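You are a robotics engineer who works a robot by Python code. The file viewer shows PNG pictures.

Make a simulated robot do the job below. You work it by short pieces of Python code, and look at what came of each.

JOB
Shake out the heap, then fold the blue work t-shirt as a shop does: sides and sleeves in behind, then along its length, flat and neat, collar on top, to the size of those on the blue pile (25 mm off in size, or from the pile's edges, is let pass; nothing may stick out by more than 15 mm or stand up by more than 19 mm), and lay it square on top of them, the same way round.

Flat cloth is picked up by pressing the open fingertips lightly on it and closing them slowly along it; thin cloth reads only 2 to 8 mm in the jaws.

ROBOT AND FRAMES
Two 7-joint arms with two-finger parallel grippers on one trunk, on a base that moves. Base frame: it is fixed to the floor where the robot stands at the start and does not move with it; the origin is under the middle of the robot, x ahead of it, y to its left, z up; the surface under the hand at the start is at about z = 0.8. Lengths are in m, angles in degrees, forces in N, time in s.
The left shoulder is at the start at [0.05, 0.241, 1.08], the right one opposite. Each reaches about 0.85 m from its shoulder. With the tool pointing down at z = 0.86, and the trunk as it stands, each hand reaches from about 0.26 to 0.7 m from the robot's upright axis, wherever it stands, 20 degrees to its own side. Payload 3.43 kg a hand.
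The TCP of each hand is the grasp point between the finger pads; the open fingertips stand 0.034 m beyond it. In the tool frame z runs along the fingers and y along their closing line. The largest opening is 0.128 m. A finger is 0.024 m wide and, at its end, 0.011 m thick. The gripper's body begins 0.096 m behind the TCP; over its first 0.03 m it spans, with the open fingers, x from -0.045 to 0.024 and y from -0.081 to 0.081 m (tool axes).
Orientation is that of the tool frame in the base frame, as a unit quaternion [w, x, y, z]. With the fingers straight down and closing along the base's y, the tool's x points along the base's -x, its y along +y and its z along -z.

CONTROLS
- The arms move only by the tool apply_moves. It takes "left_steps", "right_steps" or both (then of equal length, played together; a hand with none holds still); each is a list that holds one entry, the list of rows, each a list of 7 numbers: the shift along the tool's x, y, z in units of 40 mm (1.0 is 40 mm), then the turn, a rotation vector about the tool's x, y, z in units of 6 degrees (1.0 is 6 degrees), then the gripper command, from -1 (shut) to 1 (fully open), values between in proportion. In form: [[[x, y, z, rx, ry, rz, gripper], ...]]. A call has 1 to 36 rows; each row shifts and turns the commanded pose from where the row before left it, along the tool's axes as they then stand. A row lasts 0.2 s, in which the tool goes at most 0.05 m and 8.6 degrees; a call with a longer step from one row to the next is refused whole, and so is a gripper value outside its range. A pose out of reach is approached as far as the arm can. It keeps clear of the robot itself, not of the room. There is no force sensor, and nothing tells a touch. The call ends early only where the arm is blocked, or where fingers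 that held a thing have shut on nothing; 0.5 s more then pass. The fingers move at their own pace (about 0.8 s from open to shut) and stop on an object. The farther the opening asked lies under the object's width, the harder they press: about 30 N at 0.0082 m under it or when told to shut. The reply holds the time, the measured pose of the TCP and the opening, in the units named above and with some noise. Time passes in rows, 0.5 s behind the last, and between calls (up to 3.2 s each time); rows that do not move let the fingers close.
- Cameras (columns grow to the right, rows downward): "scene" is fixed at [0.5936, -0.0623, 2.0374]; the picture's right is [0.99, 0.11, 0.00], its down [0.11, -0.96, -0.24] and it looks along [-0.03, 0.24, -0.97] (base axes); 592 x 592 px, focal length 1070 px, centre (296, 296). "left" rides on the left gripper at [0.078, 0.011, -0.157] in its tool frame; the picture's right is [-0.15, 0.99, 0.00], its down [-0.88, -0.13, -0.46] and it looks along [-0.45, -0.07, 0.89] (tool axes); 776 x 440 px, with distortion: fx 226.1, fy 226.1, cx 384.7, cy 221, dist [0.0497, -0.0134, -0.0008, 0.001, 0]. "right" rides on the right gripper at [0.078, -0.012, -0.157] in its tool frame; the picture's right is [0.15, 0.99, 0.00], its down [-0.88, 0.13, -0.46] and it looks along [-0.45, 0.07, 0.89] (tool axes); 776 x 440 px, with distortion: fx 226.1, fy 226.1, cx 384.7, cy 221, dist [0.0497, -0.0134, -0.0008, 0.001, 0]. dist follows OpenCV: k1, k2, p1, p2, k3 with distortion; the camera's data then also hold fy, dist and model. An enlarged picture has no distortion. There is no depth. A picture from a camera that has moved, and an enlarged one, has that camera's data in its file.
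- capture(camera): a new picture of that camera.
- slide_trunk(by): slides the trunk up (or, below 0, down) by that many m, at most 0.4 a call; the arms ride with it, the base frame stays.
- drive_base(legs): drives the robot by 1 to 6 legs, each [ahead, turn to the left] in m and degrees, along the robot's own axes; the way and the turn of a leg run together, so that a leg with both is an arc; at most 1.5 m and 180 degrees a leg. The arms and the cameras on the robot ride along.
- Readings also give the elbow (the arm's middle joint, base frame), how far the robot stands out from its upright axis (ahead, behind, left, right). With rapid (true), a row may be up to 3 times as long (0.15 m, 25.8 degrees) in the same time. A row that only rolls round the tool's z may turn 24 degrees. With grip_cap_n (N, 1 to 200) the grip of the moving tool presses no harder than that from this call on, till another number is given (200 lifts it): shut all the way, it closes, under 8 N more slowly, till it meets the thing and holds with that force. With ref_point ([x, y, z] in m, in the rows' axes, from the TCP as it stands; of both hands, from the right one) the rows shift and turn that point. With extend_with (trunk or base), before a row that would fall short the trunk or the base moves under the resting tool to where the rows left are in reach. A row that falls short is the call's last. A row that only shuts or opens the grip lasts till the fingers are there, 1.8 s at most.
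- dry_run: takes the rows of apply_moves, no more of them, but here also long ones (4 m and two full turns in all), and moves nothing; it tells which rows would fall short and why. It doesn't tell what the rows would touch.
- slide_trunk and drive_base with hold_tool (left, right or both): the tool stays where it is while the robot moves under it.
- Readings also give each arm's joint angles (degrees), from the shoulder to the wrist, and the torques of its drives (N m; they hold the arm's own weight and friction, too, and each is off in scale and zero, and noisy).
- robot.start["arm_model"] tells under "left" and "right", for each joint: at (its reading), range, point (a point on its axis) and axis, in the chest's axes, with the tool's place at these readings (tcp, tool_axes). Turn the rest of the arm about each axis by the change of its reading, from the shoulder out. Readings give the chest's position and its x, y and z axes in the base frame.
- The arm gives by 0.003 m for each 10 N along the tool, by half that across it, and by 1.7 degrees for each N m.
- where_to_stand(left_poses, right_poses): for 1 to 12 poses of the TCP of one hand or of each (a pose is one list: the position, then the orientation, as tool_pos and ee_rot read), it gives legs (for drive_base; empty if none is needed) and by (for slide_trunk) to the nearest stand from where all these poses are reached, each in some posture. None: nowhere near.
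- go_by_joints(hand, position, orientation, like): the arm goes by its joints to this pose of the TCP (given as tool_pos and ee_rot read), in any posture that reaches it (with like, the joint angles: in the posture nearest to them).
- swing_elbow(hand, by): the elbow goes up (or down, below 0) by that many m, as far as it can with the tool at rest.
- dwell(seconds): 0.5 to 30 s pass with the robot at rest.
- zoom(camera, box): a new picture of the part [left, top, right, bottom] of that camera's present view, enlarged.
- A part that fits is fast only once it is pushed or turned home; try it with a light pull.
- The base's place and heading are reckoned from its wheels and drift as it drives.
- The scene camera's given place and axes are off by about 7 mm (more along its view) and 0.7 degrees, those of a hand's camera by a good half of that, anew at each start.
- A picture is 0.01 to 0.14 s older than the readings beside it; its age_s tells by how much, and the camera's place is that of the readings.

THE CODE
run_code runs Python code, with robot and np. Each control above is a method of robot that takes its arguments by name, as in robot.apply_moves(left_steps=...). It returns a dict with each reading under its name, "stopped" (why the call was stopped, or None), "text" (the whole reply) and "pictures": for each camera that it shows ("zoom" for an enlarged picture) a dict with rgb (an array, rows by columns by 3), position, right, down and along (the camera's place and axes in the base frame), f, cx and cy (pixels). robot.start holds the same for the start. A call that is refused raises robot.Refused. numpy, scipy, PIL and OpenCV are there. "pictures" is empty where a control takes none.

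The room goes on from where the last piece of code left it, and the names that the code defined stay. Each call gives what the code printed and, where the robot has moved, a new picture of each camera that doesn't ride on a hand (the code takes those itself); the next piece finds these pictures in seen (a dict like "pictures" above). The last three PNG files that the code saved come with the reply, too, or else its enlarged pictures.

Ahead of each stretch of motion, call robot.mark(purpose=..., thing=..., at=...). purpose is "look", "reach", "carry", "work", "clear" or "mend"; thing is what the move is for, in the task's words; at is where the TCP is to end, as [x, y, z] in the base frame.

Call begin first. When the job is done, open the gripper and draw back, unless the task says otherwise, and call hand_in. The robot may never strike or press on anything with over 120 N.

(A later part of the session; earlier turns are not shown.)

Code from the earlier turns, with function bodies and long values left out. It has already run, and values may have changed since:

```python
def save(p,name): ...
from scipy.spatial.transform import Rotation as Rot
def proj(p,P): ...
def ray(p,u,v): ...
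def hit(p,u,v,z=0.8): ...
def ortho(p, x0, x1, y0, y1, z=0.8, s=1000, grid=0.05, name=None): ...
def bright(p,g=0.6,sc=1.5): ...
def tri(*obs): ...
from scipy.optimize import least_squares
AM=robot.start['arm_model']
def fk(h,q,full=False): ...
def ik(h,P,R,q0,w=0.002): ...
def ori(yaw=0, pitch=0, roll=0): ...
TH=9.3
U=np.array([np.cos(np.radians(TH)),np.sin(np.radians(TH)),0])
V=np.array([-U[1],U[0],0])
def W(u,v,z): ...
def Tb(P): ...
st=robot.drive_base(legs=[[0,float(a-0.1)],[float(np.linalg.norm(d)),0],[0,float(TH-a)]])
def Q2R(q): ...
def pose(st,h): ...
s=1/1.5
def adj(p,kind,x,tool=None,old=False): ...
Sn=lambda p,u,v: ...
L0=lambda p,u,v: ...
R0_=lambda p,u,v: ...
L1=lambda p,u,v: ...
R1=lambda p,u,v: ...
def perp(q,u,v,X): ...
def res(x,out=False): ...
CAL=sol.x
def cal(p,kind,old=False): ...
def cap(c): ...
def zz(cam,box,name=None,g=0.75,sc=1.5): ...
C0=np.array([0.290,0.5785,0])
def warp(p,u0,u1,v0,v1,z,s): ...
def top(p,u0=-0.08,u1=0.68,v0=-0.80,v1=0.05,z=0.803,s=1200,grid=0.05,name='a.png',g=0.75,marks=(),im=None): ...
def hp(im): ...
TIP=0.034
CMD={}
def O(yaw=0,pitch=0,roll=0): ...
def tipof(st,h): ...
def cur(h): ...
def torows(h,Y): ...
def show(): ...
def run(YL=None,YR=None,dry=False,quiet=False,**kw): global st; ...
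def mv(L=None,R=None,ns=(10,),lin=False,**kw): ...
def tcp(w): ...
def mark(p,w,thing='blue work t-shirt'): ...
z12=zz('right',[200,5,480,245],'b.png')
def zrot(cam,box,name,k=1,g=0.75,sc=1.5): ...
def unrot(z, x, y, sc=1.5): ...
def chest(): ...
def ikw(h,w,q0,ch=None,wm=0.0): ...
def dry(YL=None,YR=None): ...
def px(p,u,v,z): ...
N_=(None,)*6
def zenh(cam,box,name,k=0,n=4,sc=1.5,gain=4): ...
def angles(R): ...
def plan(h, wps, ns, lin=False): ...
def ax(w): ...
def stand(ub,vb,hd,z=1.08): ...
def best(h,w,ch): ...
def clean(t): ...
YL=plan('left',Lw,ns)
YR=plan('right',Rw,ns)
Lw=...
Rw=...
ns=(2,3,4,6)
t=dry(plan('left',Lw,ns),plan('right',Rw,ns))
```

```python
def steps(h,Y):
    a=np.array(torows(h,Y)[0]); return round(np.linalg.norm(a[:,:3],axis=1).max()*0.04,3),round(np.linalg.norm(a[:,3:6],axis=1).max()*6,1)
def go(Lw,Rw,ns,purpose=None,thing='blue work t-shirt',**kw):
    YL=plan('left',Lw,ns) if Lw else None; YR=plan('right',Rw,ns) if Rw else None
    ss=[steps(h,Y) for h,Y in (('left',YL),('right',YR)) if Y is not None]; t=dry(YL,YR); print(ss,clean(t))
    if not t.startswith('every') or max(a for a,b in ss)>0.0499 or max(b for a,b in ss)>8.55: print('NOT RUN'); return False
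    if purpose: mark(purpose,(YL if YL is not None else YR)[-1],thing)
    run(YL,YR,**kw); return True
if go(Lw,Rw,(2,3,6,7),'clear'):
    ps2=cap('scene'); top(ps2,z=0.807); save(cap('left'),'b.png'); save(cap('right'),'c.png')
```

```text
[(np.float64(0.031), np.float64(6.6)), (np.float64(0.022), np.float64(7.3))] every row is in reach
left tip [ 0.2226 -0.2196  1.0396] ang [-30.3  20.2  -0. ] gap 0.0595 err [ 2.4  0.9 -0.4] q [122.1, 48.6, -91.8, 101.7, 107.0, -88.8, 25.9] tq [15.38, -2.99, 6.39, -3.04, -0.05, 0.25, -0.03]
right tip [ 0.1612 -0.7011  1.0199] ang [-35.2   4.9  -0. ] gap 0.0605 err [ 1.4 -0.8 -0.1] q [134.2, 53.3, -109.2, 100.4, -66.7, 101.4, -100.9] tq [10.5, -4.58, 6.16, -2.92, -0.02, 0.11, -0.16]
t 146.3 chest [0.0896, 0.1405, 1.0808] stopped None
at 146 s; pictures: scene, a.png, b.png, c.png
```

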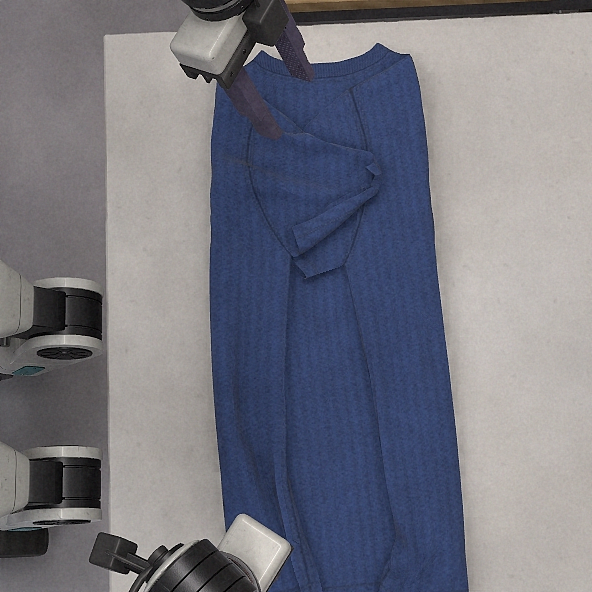

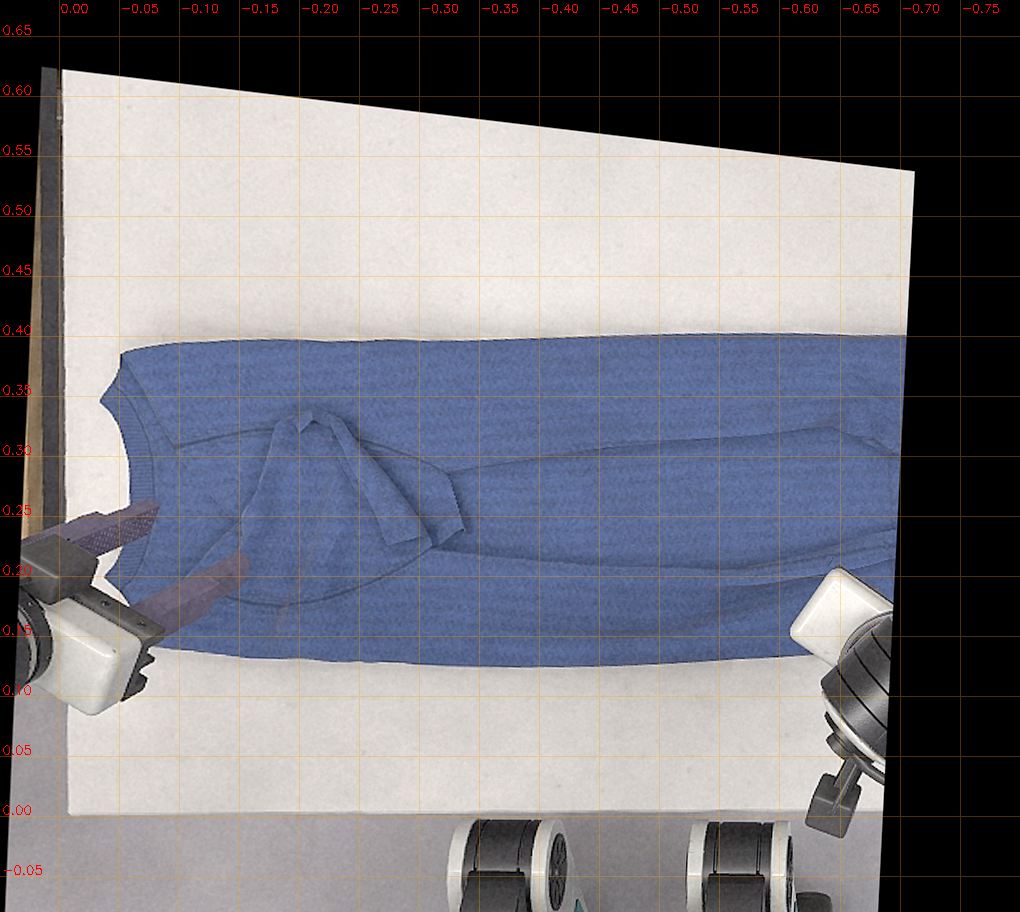

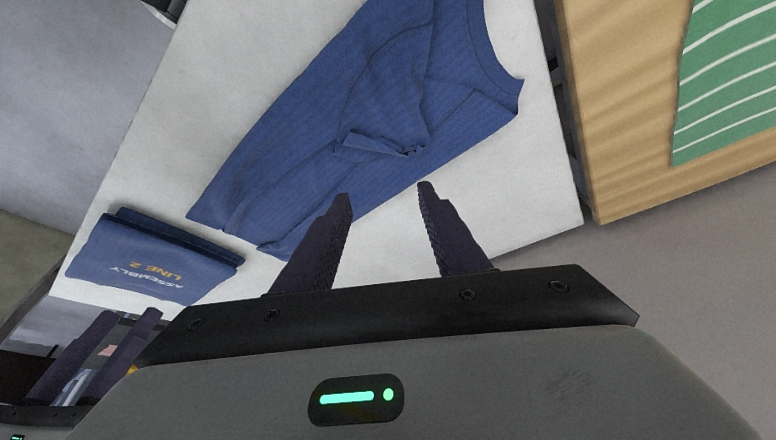

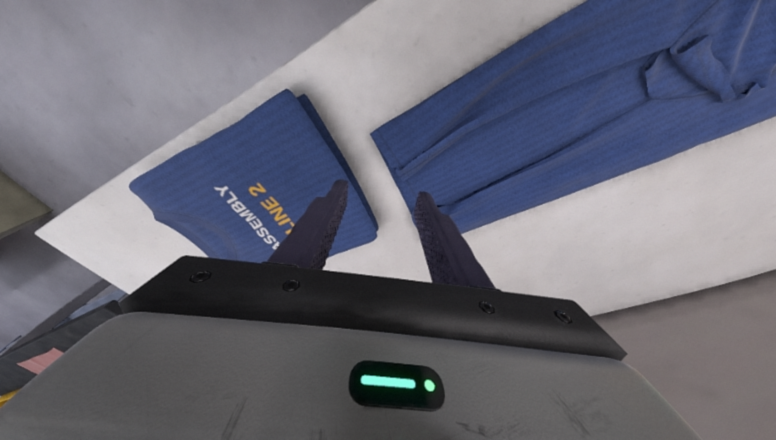

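```python
z27=zz('scene',[250,110,420,280],'a.png'); z28=zz('left',[310,70,470,190],'b.png'); z29=cal(robot.zoom(camera='right',box=[350,60,560,250])['pictures']['zoom'],'right')
top(z29,0.10,0.44,-0.76,-0.42,z=0.807,s=2800,grid=0.02,name='c.png');
```

```text
at 146 s; pictures: a.png, b.png, c.png
```

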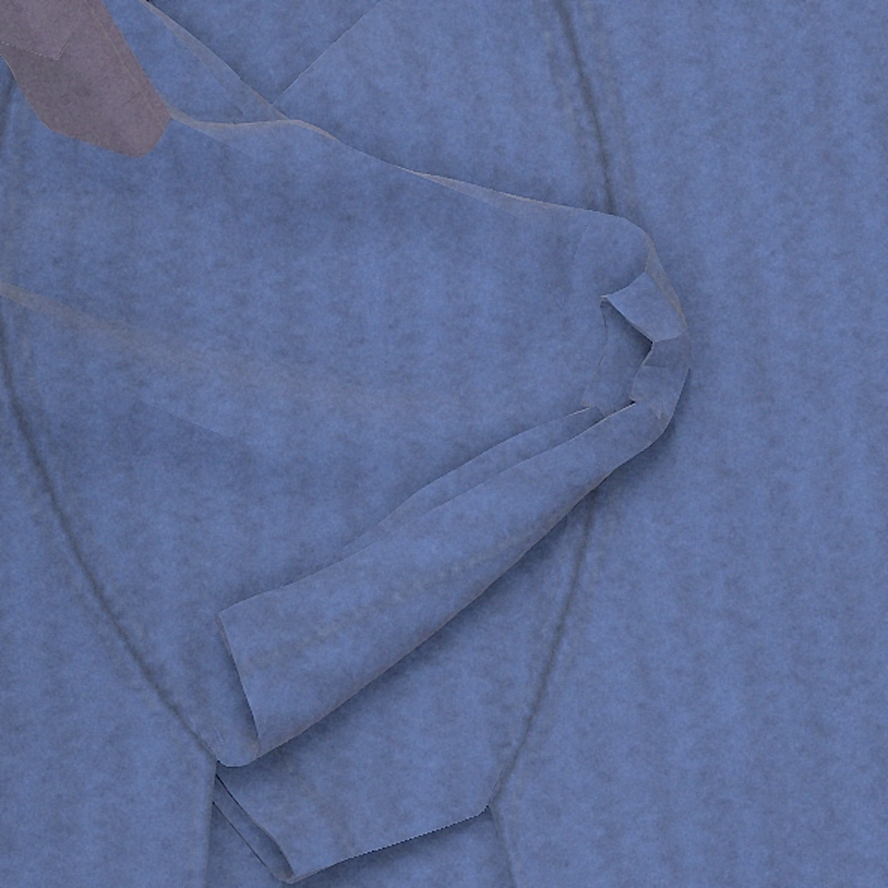

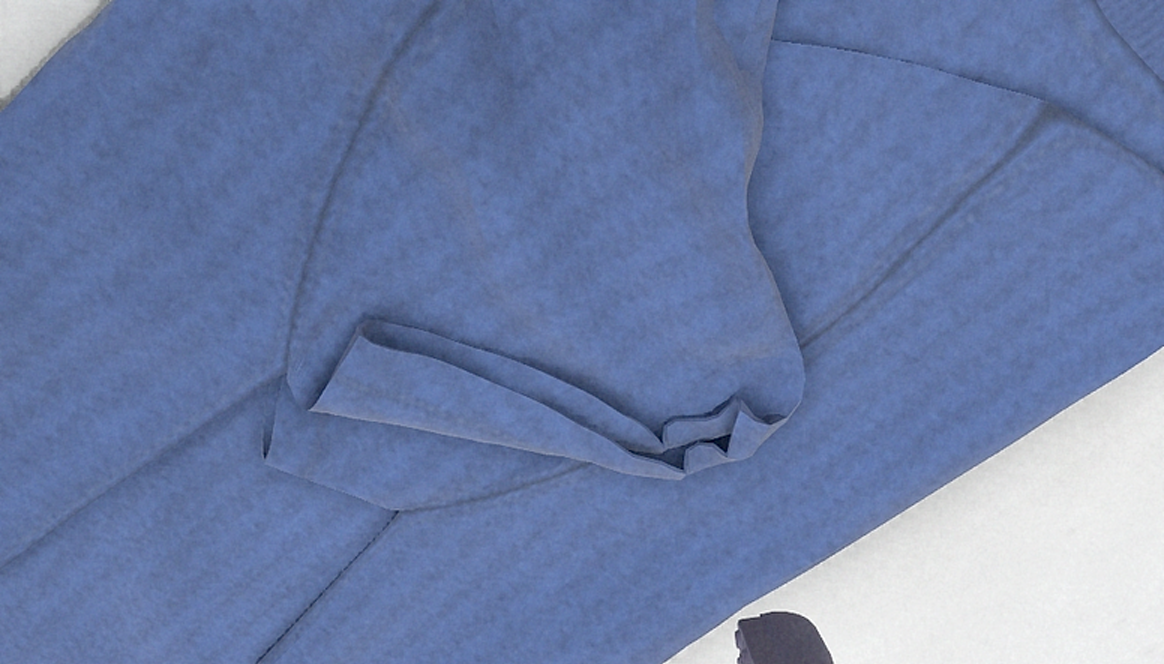

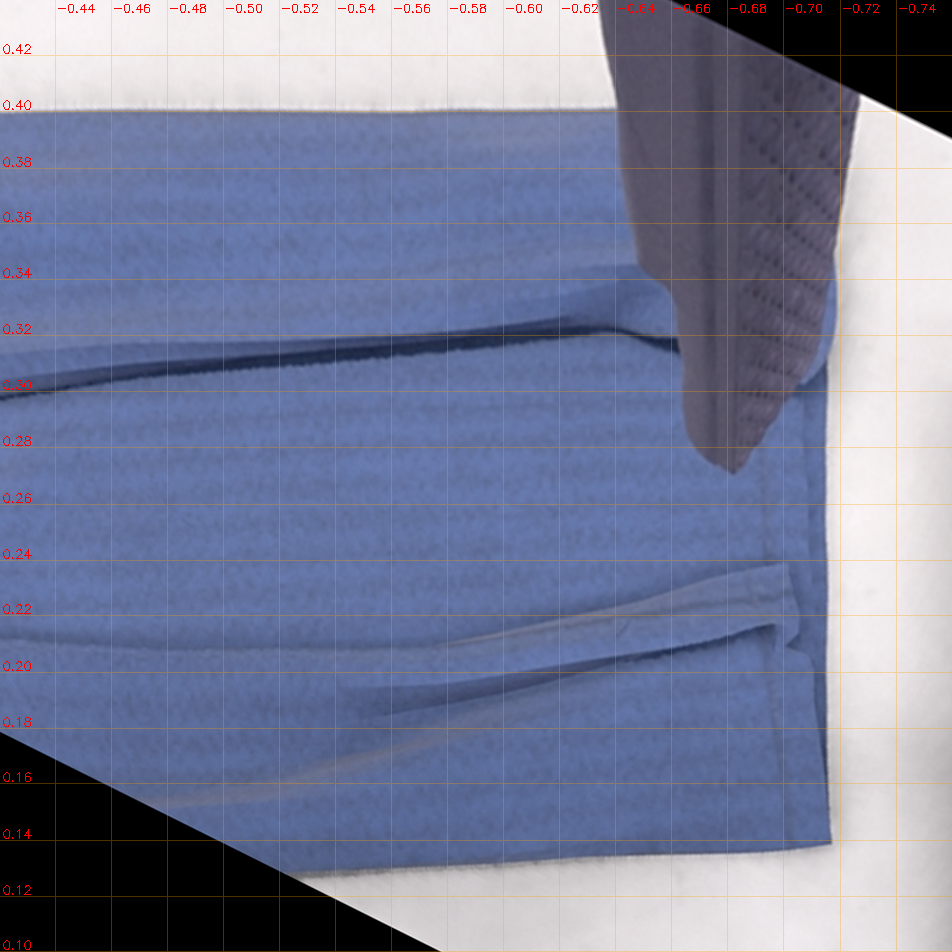

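```python
for nm,a,b in [('lip corner',(220,614),(361,336)),('tip',(604,296),(737,401)),('mid',(652,343),(727,456)),('mid2',(632,402),(683,470)),('lip root',(262,750),(310,409)),('far armpit',(490,806),(400,511)),('far cuff low',(293,880),(265,460)),('near armpit',(217,762),(287,378)),('inner',(585,408),(661,443))]:
    X,e=tri((z27,a[0]*s,a[1]*s),(z28,b[0]*s,b[1]*s)); print(nm,np.round(Tb(X),4),e)
z30=zz('right',[610,10,776,130],'a.png')
```

```text
lip corner [ 0.2259 -0.2798  0.8253] [0.0001, 0.0001]
tip [ 0.3179 -0.2058  0.8209] [0.001, 0.001]
mid [ 0.3288 -0.2185  0.8248] [0.0002, 0.0002]
mid2 [ 0.3235 -0.2324  0.8247] [0.0006, 0.0006]
lip root [ 0.2341 -0.3107  0.8196] [0.0001, 0.0001]
far armpit [ 0.2859 -0.3218  0.804 ] [0.0001, 0.0001]
far cuff low [ 0.24   -0.339   0.8109] [0.0002, 0.0002]
near armpit [ 0.2241 -0.3112  0.8139] [0.0003, 0.0003]
inner [ 0.3126 -0.2328  0.8224] [0.0002, 0.0002]
at 146 s; pictures: a.png
```

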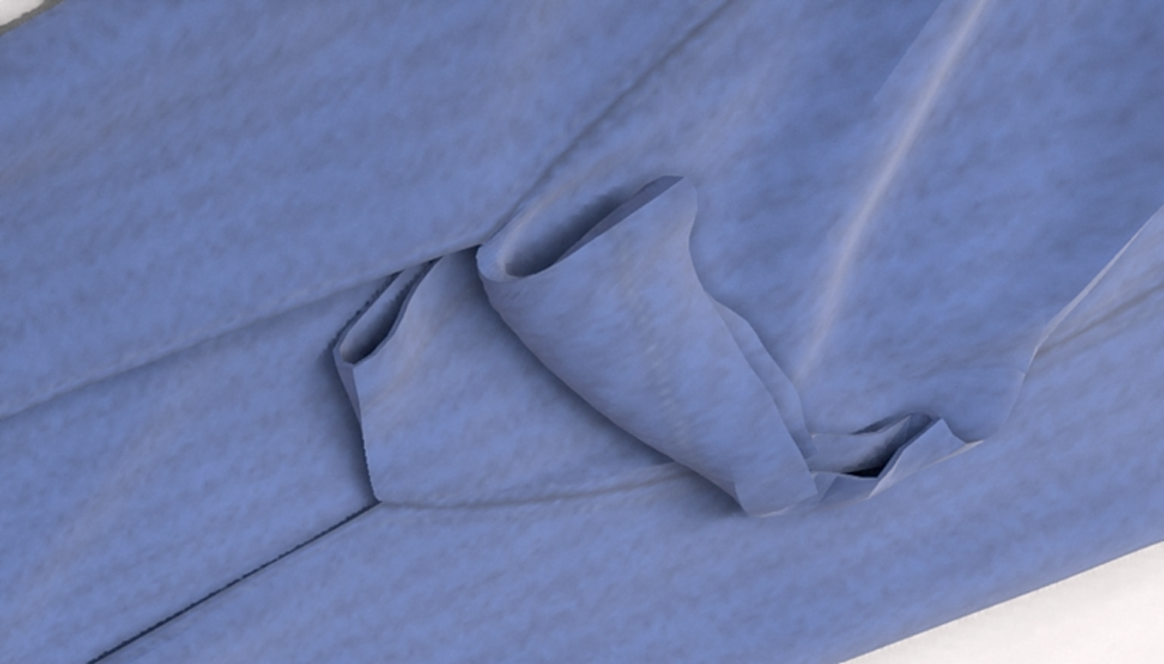

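```python
Lw=[(0.243,-0.212,0.87,-52,8,0,0.072),(0.255,-0.226,0.8165,-55,3,0,0.072),(0.290,-0.276,0.8155,-55,3,0,0.072),(0.312,-0.308,0.816,-55,3,0,0.072),(0.31,-0.32,0.90,-45,12,0,0.072)]
if go(Lw,None,(6,4,4,3,4),'work'):
    z28=zz('left',[250,30,520,230],'b.png'); z30=zz('right',[610,10,776,130],'c.png'); top(cap('scene'),z=0.807)
```

```text
[(np.float64(0.039), np.float64(5.7))] every row is in reach
left tip [ 0.3106 -0.3212  0.8996] ang [-45.4  11.7  -0. ] gap 0.0717 err [ 1.  -1.1 -0.4] q [103.4, 23.2, -96.2, 74.4, 101.0, -80.8, 6.2] tq [22.67, -0.78, 6.66, -1.29, -0.06, 0.27, 0.07]
right tip [ 0.1605 -0.7009  1.02  ] ang [-35.3   5.   -0. ] gap 0.0605 err [ 0.7 -0.8  0. ] q [134.2, 53.4, -109.2, 100.4, -66.7, 101.5, -100.7] tq [10.68, -4.45, 6.31, -2.51, -0.13, 0.06, -0.17]
t 151.4 chest [0.0894, 0.1404, 1.0807] stopped None
at 151 s; pictures: scene, b.png, c.png, a.png
```

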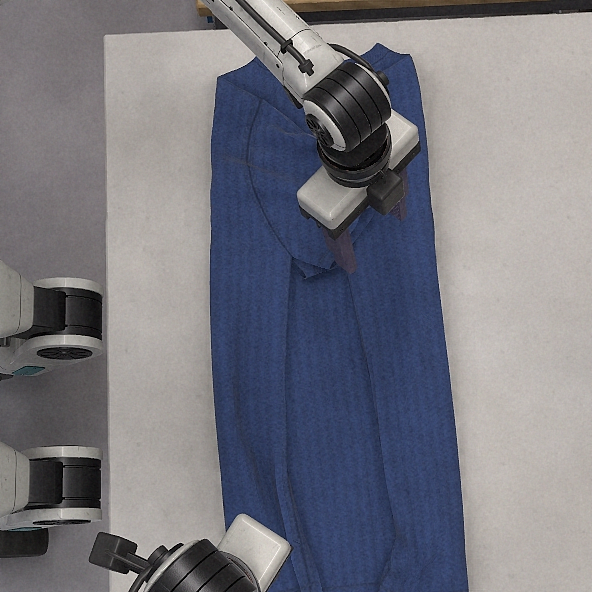

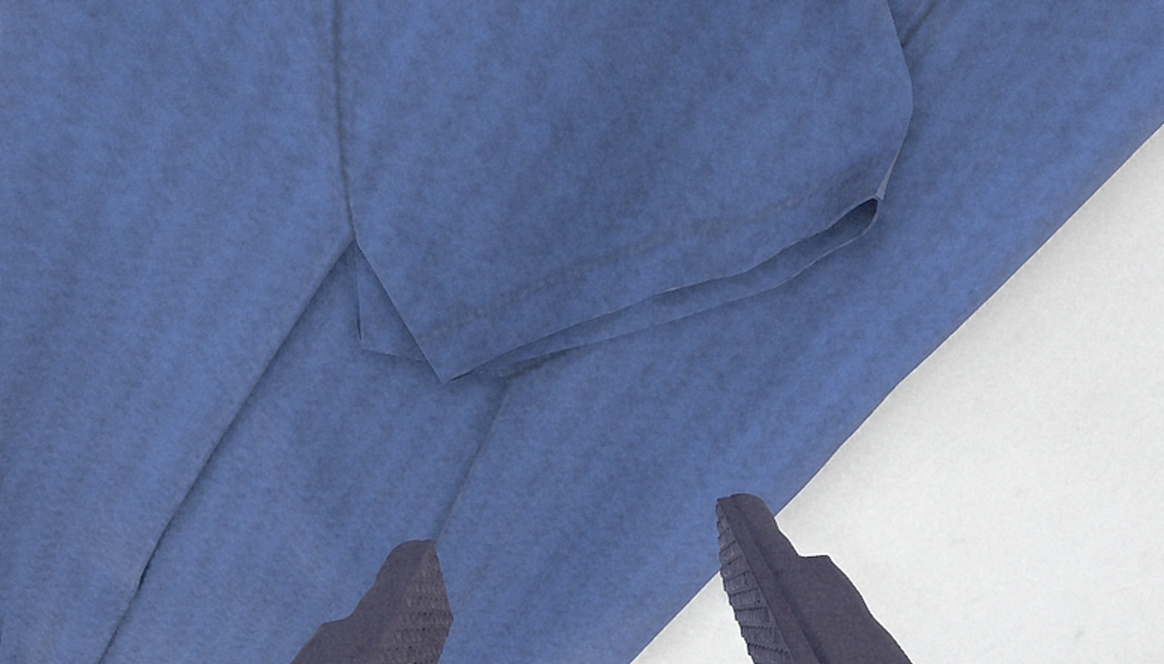

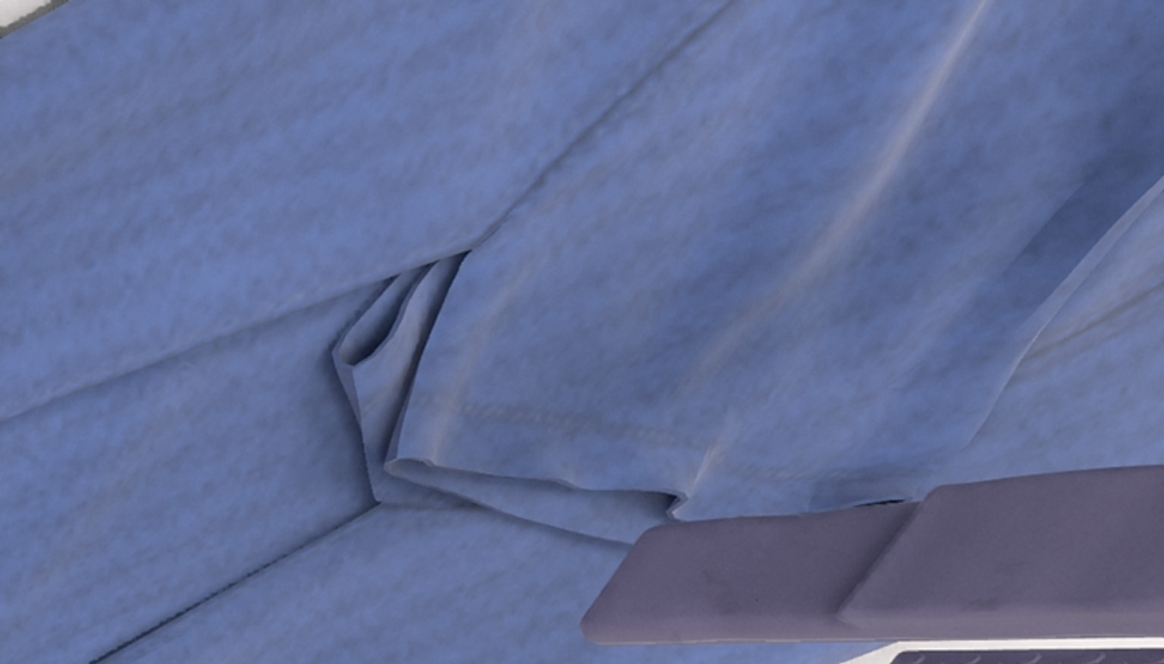

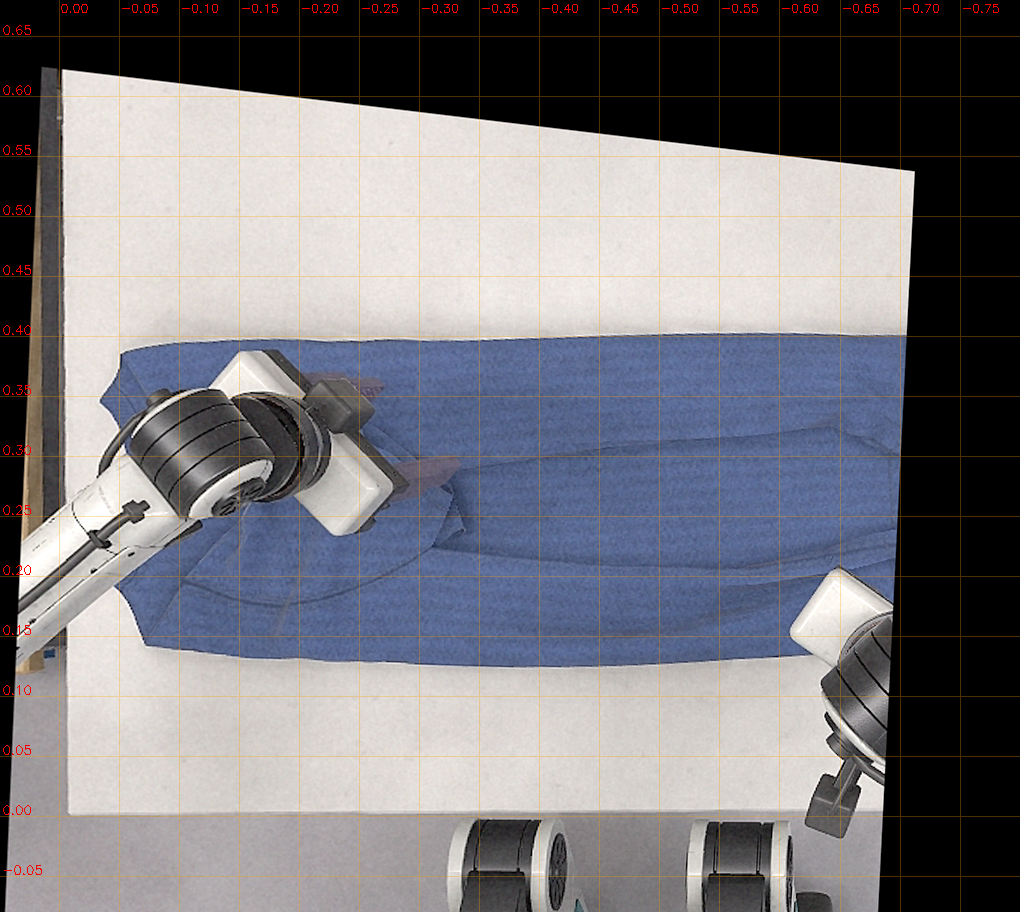

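```python
def segd(p,q,r,t):
    a=np.linspace(0,1,12)[:,None]; A=p+a*(q-p); B=r+a*(t-r); return np.min(np.linalg.norm(A[:,None]-B[None],axis=2))
def caps(h,q):
    P,R,pts=fk(h,q,True); f=lambda x,y,z:P+R@np.array([x,y,z]); sg=1 if h=='left' else -1
    return [(pts[1],pts[3],.055),(pts[3],pts[5],.045),(pts[5],f(0,0,-.15),.05),(f(-.005,-.06,-.125),f(-.005,.06,-.125),.04),(f(0,-.03,.03),f(0,-.03,-.1),.016),(f(0,.03,.03),f(0,.03,-.1),.016),(f(.078,.011*sg,-.16),f(.04,0,-.2),.022),(f(-.055,0,-.13),f(-.055,0,-.15),.025)]
def clear(qL,qR): return min(segd(a,b,c,d)-r1-r2 for a,b,r1 in caps('left',qL) for c,d,r2 in caps('right',qR))
def ikm(h,w,ch,q0):
    # like ikw, but it prefers the middle of the joints' ranges
    c,A=ch; R=O(*w[3:6]); P=A.T@(W(*w[:3])-R[:,2]*TIP-c); R=A.T@R; rg=np.array(AM[h]['range'])
    def f(q):
        p,r=fk(h,q); m=np.minimum(q-rg[:,0],rg[:,1]-q); return np.r_[(p-P)*300,Rot.from_matrix(R.T@r).as_rotvec()*90,np.maximum(0,25-m)*0.01,(q[2]+100)*0.003]
    s_=least_squares(f,np.clip(q0,rg[:,0]+1,rg[:,1]-1),bounds=(rg[:,0],rg[:,1]),max_nfev=40); p,r=fk(h,s_.x)
    return s_.x,np.linalg.norm(p-P),np.minimum(s_.x-rg[:,0],rg[:,1]-s_.x).min()
def check(ch,wl,wr,nm=''):
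    a=ikm('left',wl,ch,[100,30,-95,80,90,-70,30]); b=ikm('right',wr,ch,[105,40,-110,85,-90,60,-120])
    print('  %-8s L'%nm,np.round(a[0]).astype(int),'e%.0f m%.0f'%(a[1]*1e3,a[2]),' R',np.round(b[0]).astype(int),'e%.0f m%.0f'%(b[1]*1e3,b[2]),' clear %.3f'%clear(a[0],b[0]))
for ub,vb in ((-0.26,-0.74),(-0.26,-0.78)):
  for hd in (12,22):
    ch=stand(ub,vb,hd); print(ub,vb,hd)
    check(ch,(0.372,-0.70,0.803,-15,28,0),(0.162,-0.70,0.803,15,20,0),'hem')
    check(ch,(0.372,-0.88,1.10,-25,45,-10),(0.162,-0.88,1.10,15,25,0),'lift')
    check(ch,(0.367,-0.44,0.803,-10,28,0),(0.165,-0.45,0.803,25,25,0),'collar')
    check(ch,(0.35,-0.62,1.22,-25,55,0),(0.145,-0.62,1.22,30,50,0),'hang')
  for hd in (-15,-28):
    ch=stand(ub,vb,hd); print(ub,vb,hd)
    check(ch,(0.274,-0.80,1.22,-25,50,0),(0.07,-0.80,1.22,20,35,0),'over')
    check(ch,(0.274,-1.085,0.865,-30,25,0),(0.07,-1.085,0.865,0,10,0),'release')
```

```text
-0.26 -0.74 12
  hem      L [ 90   0 -98  63  75 -61  42] e0 m23  R [  96   24 -101  121 -109   82  -84] e0 m23  clear 0.036
  lift     L [117 -19 -89  40 100 -59  31] e0 m4  R [ 148   56  -99  119  -64   96 -120] e0 m19  clear 0.058
  collar   L [  92   33 -100   74   83  -55   23] e0 m47  R [  87  -17  -93   71 -117   82 -102] e0 m6  clear 0.033
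  hang     L [121  23 -81  76  94 -65  23] e0 m46  R [ 142   19  -80  102  -83   87 -108] e0 m28  clear 0.053
-0.26 -0.74 22
  hem      L [ 87 -17 -94  44  77 -61  28] e0 m6  R [ 100   35 -105  130 -109   82  -76] e0 m14  clear 0.030
  lift     L [118 -23 -90  45 104 -52  30] e30 m0  R [ 152   66  -96  125  -63  107 -113] e0 m8  clear 0.048
  collar   L [  91   14 -100   58   89  -55   13] e0 m37  R [  89   -5  -94   83 -116   84  -93] e0 m18  clear 0.023
  hang     L [120   9 -79  63  97 -63  15] e0 m32  R [ 147   26  -84  107  -80   91 -103] e0 m23  clear 0.053
-0.26 -0.74 -15
  over     L [135  30 -86  96  90 -86  59] e0 m29  R [ 146   22  -77   97  -60   89 -127] e0 m24  clear 0.047
  release  L [ 94 -23 -90  39  75 -73  49] e10 m0  R [ 112   64 -104  125  -86   82 -134] e0 m19  clear 0.029
-0.26 -0.74 -28
  over     L [ 132   43  -77  106   85 -101   63] e0 m14  R [ 140   12  -70   90  -63   87 -134] e0 m28  clear 0.047
  release  L [ 97  -3 -96  58  78 -76  62] e0 m20  R [ 108   44 -102  113  -84   78 -140] e0 m31  clear 0.034
-0.26 -0.78 12
  hem      L [  91    6 -100   68   77  -59   40] e0 m29  R [  96   16 -100  114 -108   82  -83] e0 m30  clear 0.036
  lift     L [117 -11 -91  50 101 -58  33] e0 m12  R [ 143   49  -95  117  -65   95 -114] e0 m20  clear 0.059
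  collar   L [  91   36 -100   72   86  -55   17] e0 m47  R [  84  -23  -90   62 -120   81 -106] e8 m0  clear 0.035
  hang     L [120  28 -81  76  96 -66  18] e0 m49  R [ 141   11  -80   95  -86   87 -107] e0 m28  clear 0.053
-0.26 -0.78 22
  hem      L [ 88 -11 -95  50  78 -60  28] e0 m12  R [  98   28 -102  123 -109   83  -76] e0 m21  clear 0.030
  lift     L [118 -23 -90  39 108 -56  23] e11 m0  R [ 151   59  -98  123  -63  102 -109] e0 m13  clear 0.051
  collar   L [  91   17 -100   55   93  -54    6] e0 m40  R [  87  -13  -93   70 -116   83  -98] e0 m10  clear 0.017
  hang     L [119  13 -79  63 100 -63  10] e0 m36  R [ 146   19  -86  101  -82   89 -103] e0 m24  clear 0.053
-0.26 -0.78 -15
  over     L [135  37 -84 100  90 -87  57] e0 m28  R [ 144   15  -73   94  -63   91 -122] e0 m24  clear 0.047
  release  L [ 96 -16 -94  50  78 -74  53] e0 m7  R [ 112   57 -105  127  -86   80 -126] e0 m17  clear 0.034
-0.26 -0.78 -28
  over     L [ 132   50  -75  109   87 -102   61] e0 m13  R [ 142    6  -71   87  -63   86 -131] e0 m28  clear 0.047
  release  L [ 100    5 -100   71   80  -74   67] e0 m28  R [ 107   39 -100  115  -85   78 -133] e0 m29  clear 0.034
at 151 s; pictures: none, as the robot has not moved
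```

```python
Lw=[(0.36,-0.46,0.985,-30,30,0,0.06)]; Rw=[(0.15,-0.45,0.985,12,22,0,0.06)]
if go(Lw,Rw,(10,),'reach'):
    ps_before=cap('scene'); top(ps_before,z=0.807)
    x,y,hd=st['robot x, y, heading']; b=Tb(np.array([x,y,0])); print(b,hd-TH,st['stands out'])
    save(cap('left'),'b.png'); save(cap('right'),'c.png')
```

```text
[(np.float64(0.02), np.float64(2.9)), (np.float64(0.031), np.float64(6.2))] every row is in reach
left tip [ 0.3593 -0.4616  0.985 ] ang [-30.4  29.8  -0.1] gap 0.0595 err [-0.3 -1.5  0.1] q [110.2, 6.9, -95.7, 65.8, 94.6, -69.3, 31.3] tq [21.77, 0.3, 6.38, -2.51, -0.23, 0.5, -0.01]
right tip [ 0.1514 -0.4503  0.9862] ang [11.7 21.9  0. ] gap 0.0605 err [ 1.4 -0.   1.2] q [128.8, 26.7, -99.3, 115.5, -76.2, 77.7, -105.0] tq [11.05, 0.55, 6.05, -3.38, -0.48, -0.06, -0.08]
t 153.9 chest [0.0894, 0.1404, 1.0797] stopped None
[-0.26571125 -0.39738337  0.        ] -0.6000000000000014 [0.66, 0.28, 0.32, 0.42]
at 154 s; pictures: scene, a.png, b.png, c.png
```

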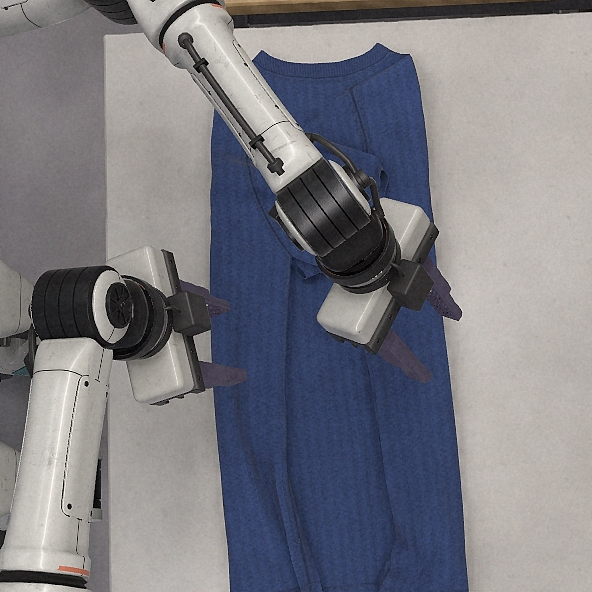

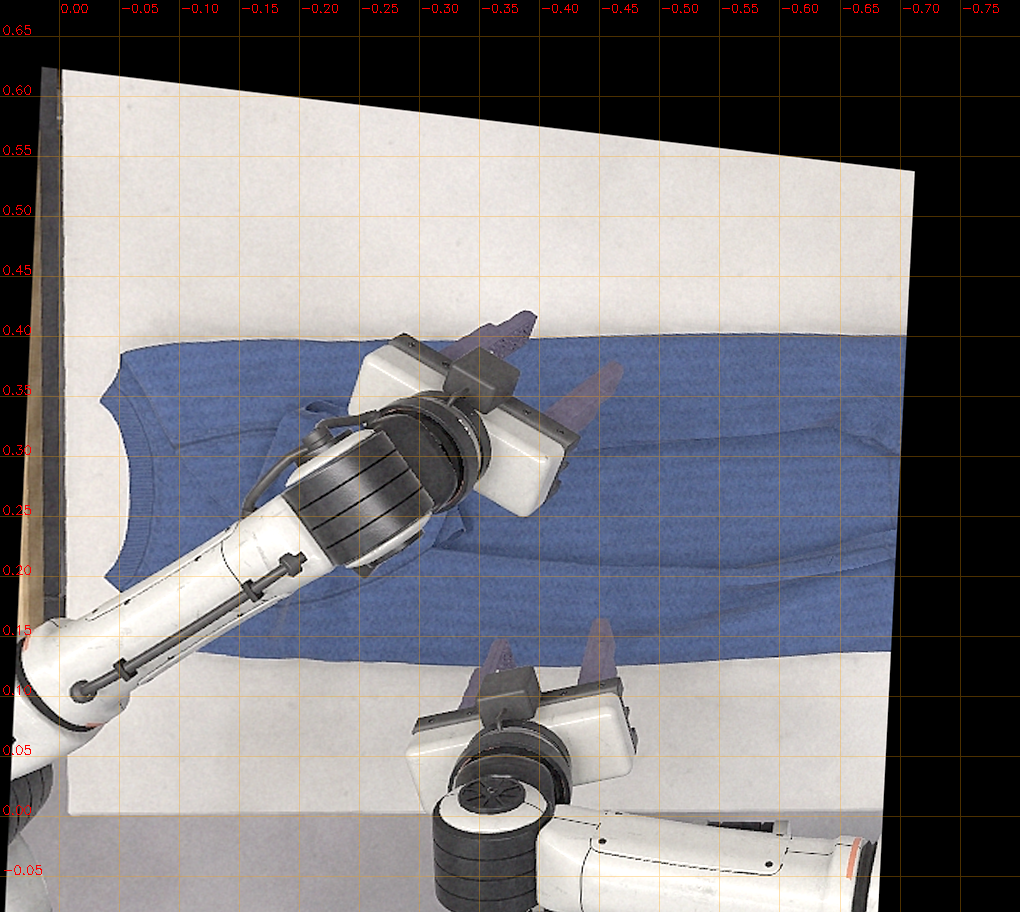

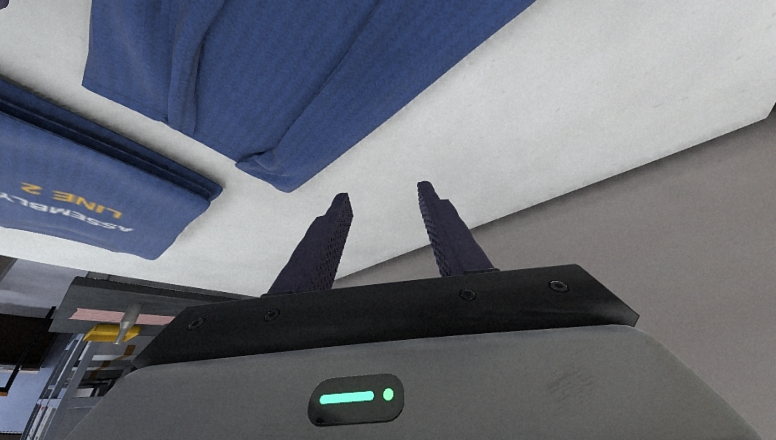

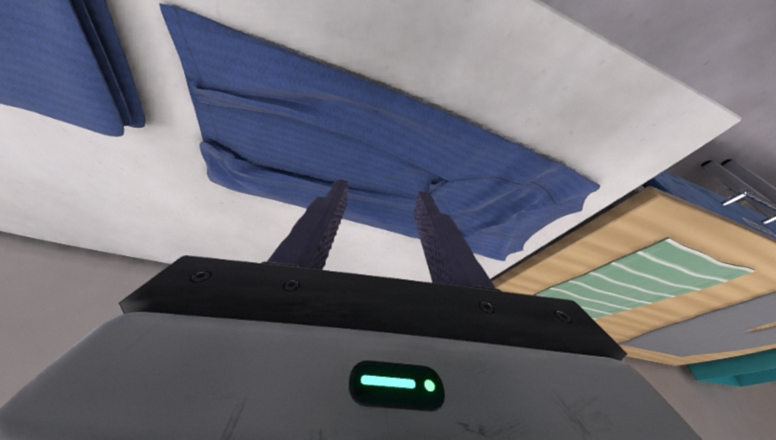

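```python
pl5=cap('left'); pr5=cap('right')
REF={}
for nm,a,b in [('hemN',(84,85),(160,4)),('hemF',(288,192),(208,178))]:
    X,e=tri((pl5,*a),(pr5,*b)); REF[nm]=Tb(X); print(nm,np.round(Tb(X),4),e)
print(Tb(hit(pr5,741,120,0.797)),Tb(hit(pl5,766,117,0.797)))
legs=[[-0.09,90.6],[-0.352,0],[0.085,-80]]
p=b_=np.array([-0.2657,-0.3974]); a=np.radians(-0.6)
for d,t in legs:
    for i in range(100): a+=np.radians(t)/200; p=p+d/100*np.array([np.cos(a),np.sin(a)]); a+=np.radians(t)/200
    print(p,np.degrees(a))
robot.mark(purpose='reach',thing='blue work t-shirt',at=tcp((0.372,-0.70,0.803,-15,28,0)))
st=robot.drive_base(legs=legs); print(st['text'])
for h in ('left','right'): CMD[h]=pose(st,h)
x,y,hd=st['robot x, y, heading']; print(Tb(np.array([x,y,0])),hd-TH); show()
pl6=cap('left'); pr6=cap('right'); save(pl6,'b.png'); save(pr6,'c.png')
```

```text
hemN [ 0.1405 -0.7156  0.8069] [0.0001, 0.0001]
hemF [ 0.4029 -0.7279  0.7951] [0.0007, 0.0007]
[ 0.00270358 -0.00130853  0.797     ] [0.82095439 0.00803025 0.797     ]
[-0.32321295 -0.45431381] 90.00000000000028
[-0.32321295 -0.80631381] 90.00000000000028
[-0.27290692 -0.74636141] 10.000000000000167
t: 163.8
left_tool_pos: [0.7443, -0.0498, 1.0139]
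left_ee_rot: [0.257, 0.085, 0.962, -0.024]
left_finger_gap: 0.0595
left_joint angles: [110.0, 6.9, -95.6, 65.9, 94.4, -69.3, 31.3]
left_joint torques: [21.94, 0.93, 6.32, -1.9, -0.18, 0.47, -0.02]
left_elbow: [0.3861, 0.146, 1.184]
right_tool_pos: [0.5513, -0.1209, 1.0173]
right_ee_rot: [0.183, -0.27, 0.944, 0.052]
right_finger_gap: 0.0605
right_joint angles: [128.7, 26.7, -99.2, 115.5, -76.3, 77.8, -104.8]
right_joint torques: [10.75, 0.04, 5.79, -3.54, -0.43, -0.06, -0.16]
right_elbow: [0.531, -0.462, 1.256]
trunk travel left (down, up): [-0.251, 0.15]
robot x, y, heading: [0.1492, -0.2152, 19.5]
stands out: [0.66, 0.28, 0.32, 0.42]
chest position: [0.1505, -0.2127, 1.0797]
chest axes: [[0.9423, 0.3348, -0.0001], [-0.3348, 0.9423, 0.0], [0.0001, 0.0, 1.0]]
[-0.26721424 -0.76051356  0.        ] 10.2
left tip [ 0.3628 -0.6992  0.9844] ang [-19.4  29.9  -0.1] gap 0.0595 err [0. 0. 0.] q [110.0, 6.9, -95.6, 65.9, 94.4, -69.3, 31.3] tq [21.94, 0.93, 6.32, -1.9, -0.18, 0.47, -0.02]
right tip [ 0.1566 -0.7276  0.9858] ang [22.6 21.9 -0. ] gap 0.0605 err [0. 0. 0.] q [128.7, 26.7, -99.2, 115.5, -76.3, 77.8, -104.8] tq [10.75, 0.04, 5.79, -3.54, -0.43, -0.06, -0.16]
t 163.8 chest [0.1505, -0.2127, 1.0797] stopped None
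at 164 s; pictures: scene, b.png, c.png
```

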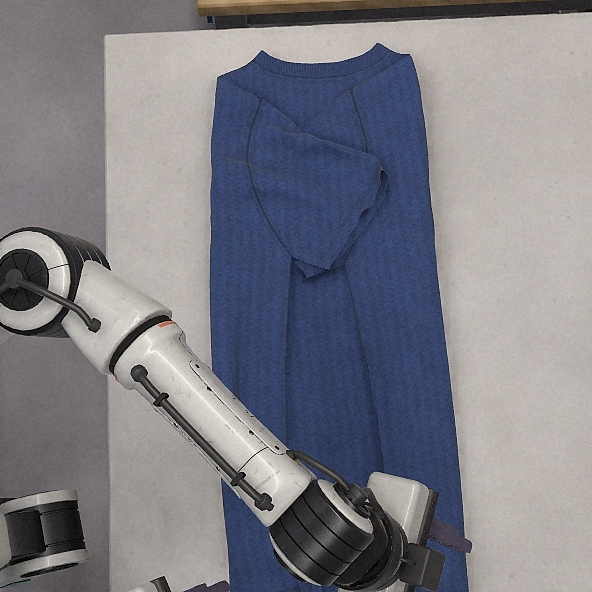

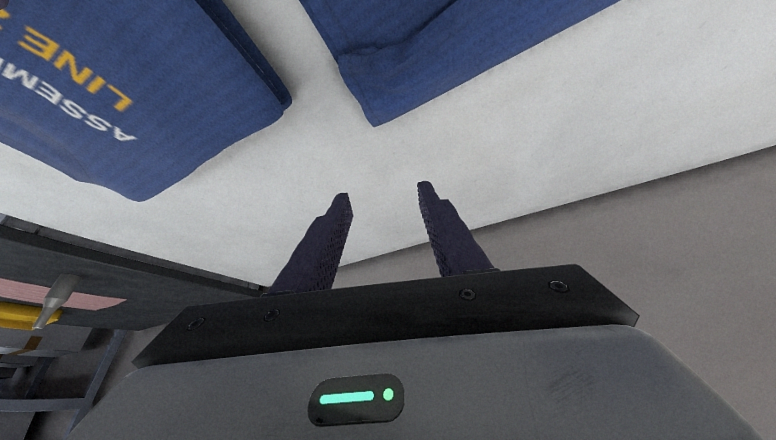

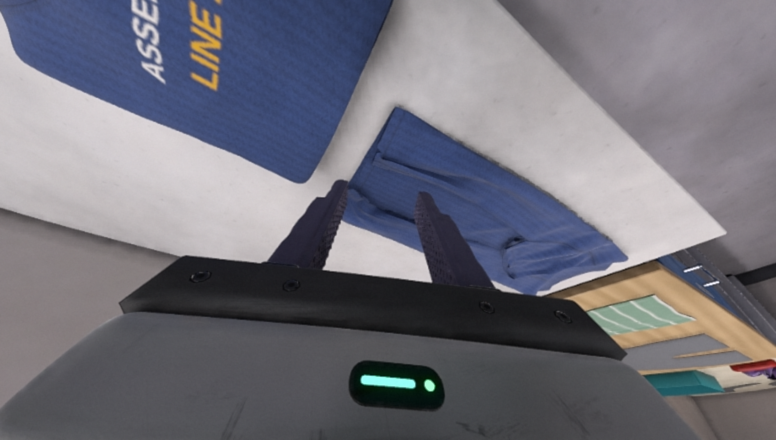

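```python
print('hemN',Tb(hit(pr6,398,105,0.803)),'was',Tb(hit(pr5,160,4,0.803)),Tb(hit(pl5,84,85,0.803)))
print('hemF',Tb(hit(pl6,375,126,0.80)),'was',Tb(hit(pl5,288,192,0.80)),Tb(hit(pr5,208,178,0.80)))
print('corner',Tb(hit(pr6,725,233,0.797)),'edge',Tb(hit(pr6,497,0,0.797)),Tb(hit(pr6,600,109,0.797)))
A=warp(z12,-0.0,0.36,-1.16,-0.66,0.848,2000); B=warp(pr6,-0.0,0.36,-1.16,-0.66,0.848,2000); Cc=warp(pl6,-0.0,0.36,-1.16,-0.66,0.848,2000)
top(None,-0.0,0.36,-1.16,-0.66,s=2000,grid=0.02,im=(A//2+B//2),name='a.png'); top(None,-0.0,0.36,-1.16,-0.66,s=2000,grid=0.02,im=(A//2+Cc//2),name='b.png');
```

```text
hemN [ 0.14637792 -0.72053876  0.803     ] was [ 0.14197927 -0.71834509  0.803     ] [ 0.13933423 -0.71986506  0.803     ]
hemF [ 0.40912777 -0.72385576  0.8       ] was [ 0.39957109 -0.72128837  0.8       ] [ 0.39814044 -0.72516278  0.8       ]
corner [ 0.01379182 -0.00781972  0.797     ] edge [ 0.01114287 -0.68863462  0.797     ] [ 0.01341771 -0.4844976   0.797     ]
at 164 s; pictures: a.png, b.png
```

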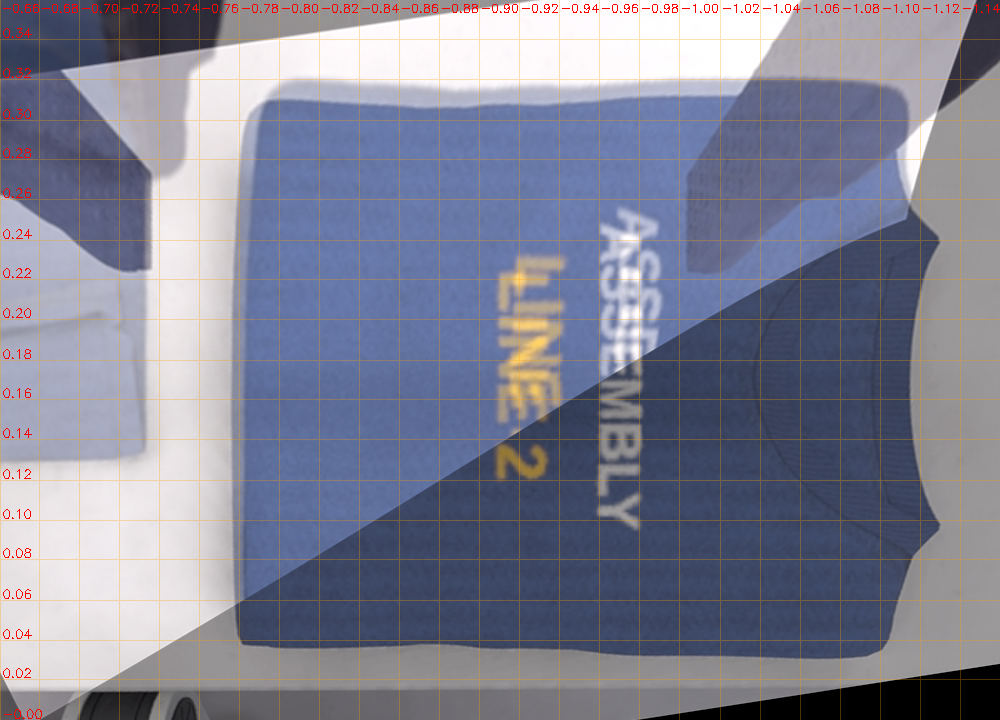

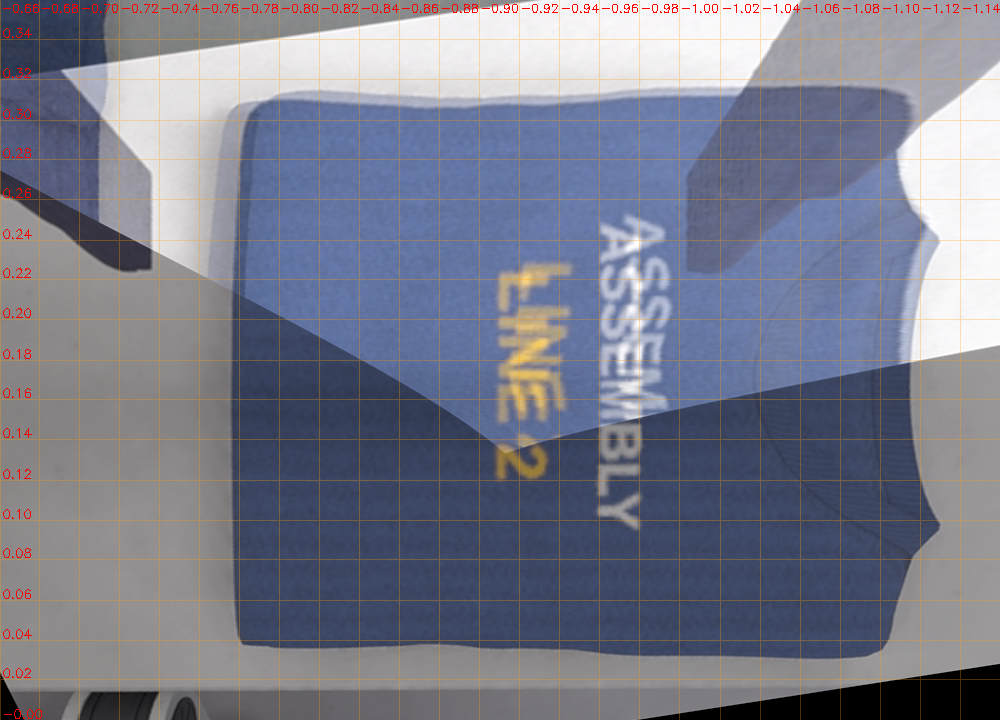

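```python
DRIFT=0.009*U-0.004*V; C0=C0+DRIFT
def cal(p,kind,old=False):
    q=adj(p,kind,CAL,old=old)
    if kind=='scene': q['position']=q['position']+DRIFT
    return q
def drylong(Lw,Rw,ns): return clean(dry(plan('left',Lw,ns),plan('right',Rw,ns)))
for vl,zl in ((-0.90,1.09),(-0.86,1.12),(-0.84,1.14)):
    Lw=[(0.374,-0.702,0.806,-15,28,6,0.05),(0.374,-0.76,0.92,-20,35,0,0),(0.374,vl,zl,-28,48,-12,0),(0.374,-0.70,1.09,-18,40,0,0),(0.372,-0.55,1.0,-12,33,5,0),(0.37,-0.43,0.83,-10,28,8,0),(0.366,-0.435,0.806,-10,28,-5,0.07)]
    Rw=[(0.165,-0.70,0.805,15,20,6,0.05),(0.165,-0.76,0.92,15,22,0,0),(0.165,vl,zl,15,25,0,0),(0.165,-0.70,1.09,20,25,5,0),(0.165,-0.55,1.0,24,25,8,0),(0.165,-0.43,0.83,28,25,10,0),(0.165,-0.445,0.806,28,25,-5,0.07)]
    print(vl,zl,drylong(Lw,Rw,(4,4,6,6,5,6,2)))
```

```text
-0.9 1.09 right hand would fall short: row 32, 33 (row 32: the arm would meet the robot's body; short by 0.016 m and 8.0 degrees; no clear posture reaches the last pose from here; it does with the tool turned by [10.0, 9.0, 6.0] degrees about the base axes; )
-0.86 1.12 right hand would fall short: row 32, 33 (row 32: the arm would meet the robot's body; short by 0.016 m and 8.0 degrees; no clear posture reaches the last pose from here; it does with the tool turned by [10.0, 9.0, 6.0] degrees about the base axes; )
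-0.84 1.14 right hand would fall short: row 32, 33 (row 32: the arm would meet the robot's body; short by 0.016 m and 8.0 degrees; no clear posture reaches the last pose from here; it does with the tool turned by [10.0, 9.0, 6.0] degrees about the base axes; )
at 164 s; pictures: scene
```

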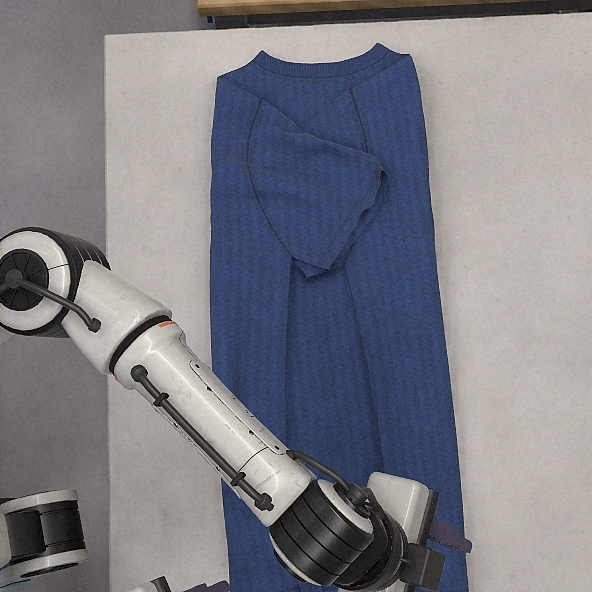

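```python
Lw=[(0.374,-0.703,0.86,-15,28,4,0.052),(0.375,-0.703,0.8065,-15,27,6,0.052),N_+(0.0,),None]
Rw=[(0.164,-0.701,0.86,15,20,4,0.052),(0.164,-0.699,0.8055,15,18,6,0.052),N_+(0.0,),None]
if go(Lw,Rw,(5,4,6,2),'reach'):
    zz('left',[270,70,500,270],'a.png'); zz('right',[270,70,500,270],'b.png')
```

```text
[(np.float64(0.033), np.float64(1.7)), (np.float64(0.034), np.float64(2.4))] every row is in reach
left tip [ 0.375  -0.7026  0.8095] ang [-15.   27.1   6.3] gap 0.0054 err [-0.1  0.3  3. ] q [96.0, -3.1, -107.8, 58.2, 82.2, -59.9, 40.4] tq [18.38, -0.17, 4.24, -1.26, 0.05, 0.1, 0.05]
right tip [ 0.1634 -0.6988  0.8075] ang [14.8 18.3  6. ] gap 0.0061 err [-0.7  0.   1.9] q [109.6, 21.2, -113.6, 115.2, -99.4, 61.5, -86.8] tq [11.31, -0.37, 5.04, -0.59, -0.04, 0.19, -0.19]
t 173.9 chest [0.1498, -0.2128, 1.0795] stopped None
at 174 s; pictures: scene, a.png, b.png
```

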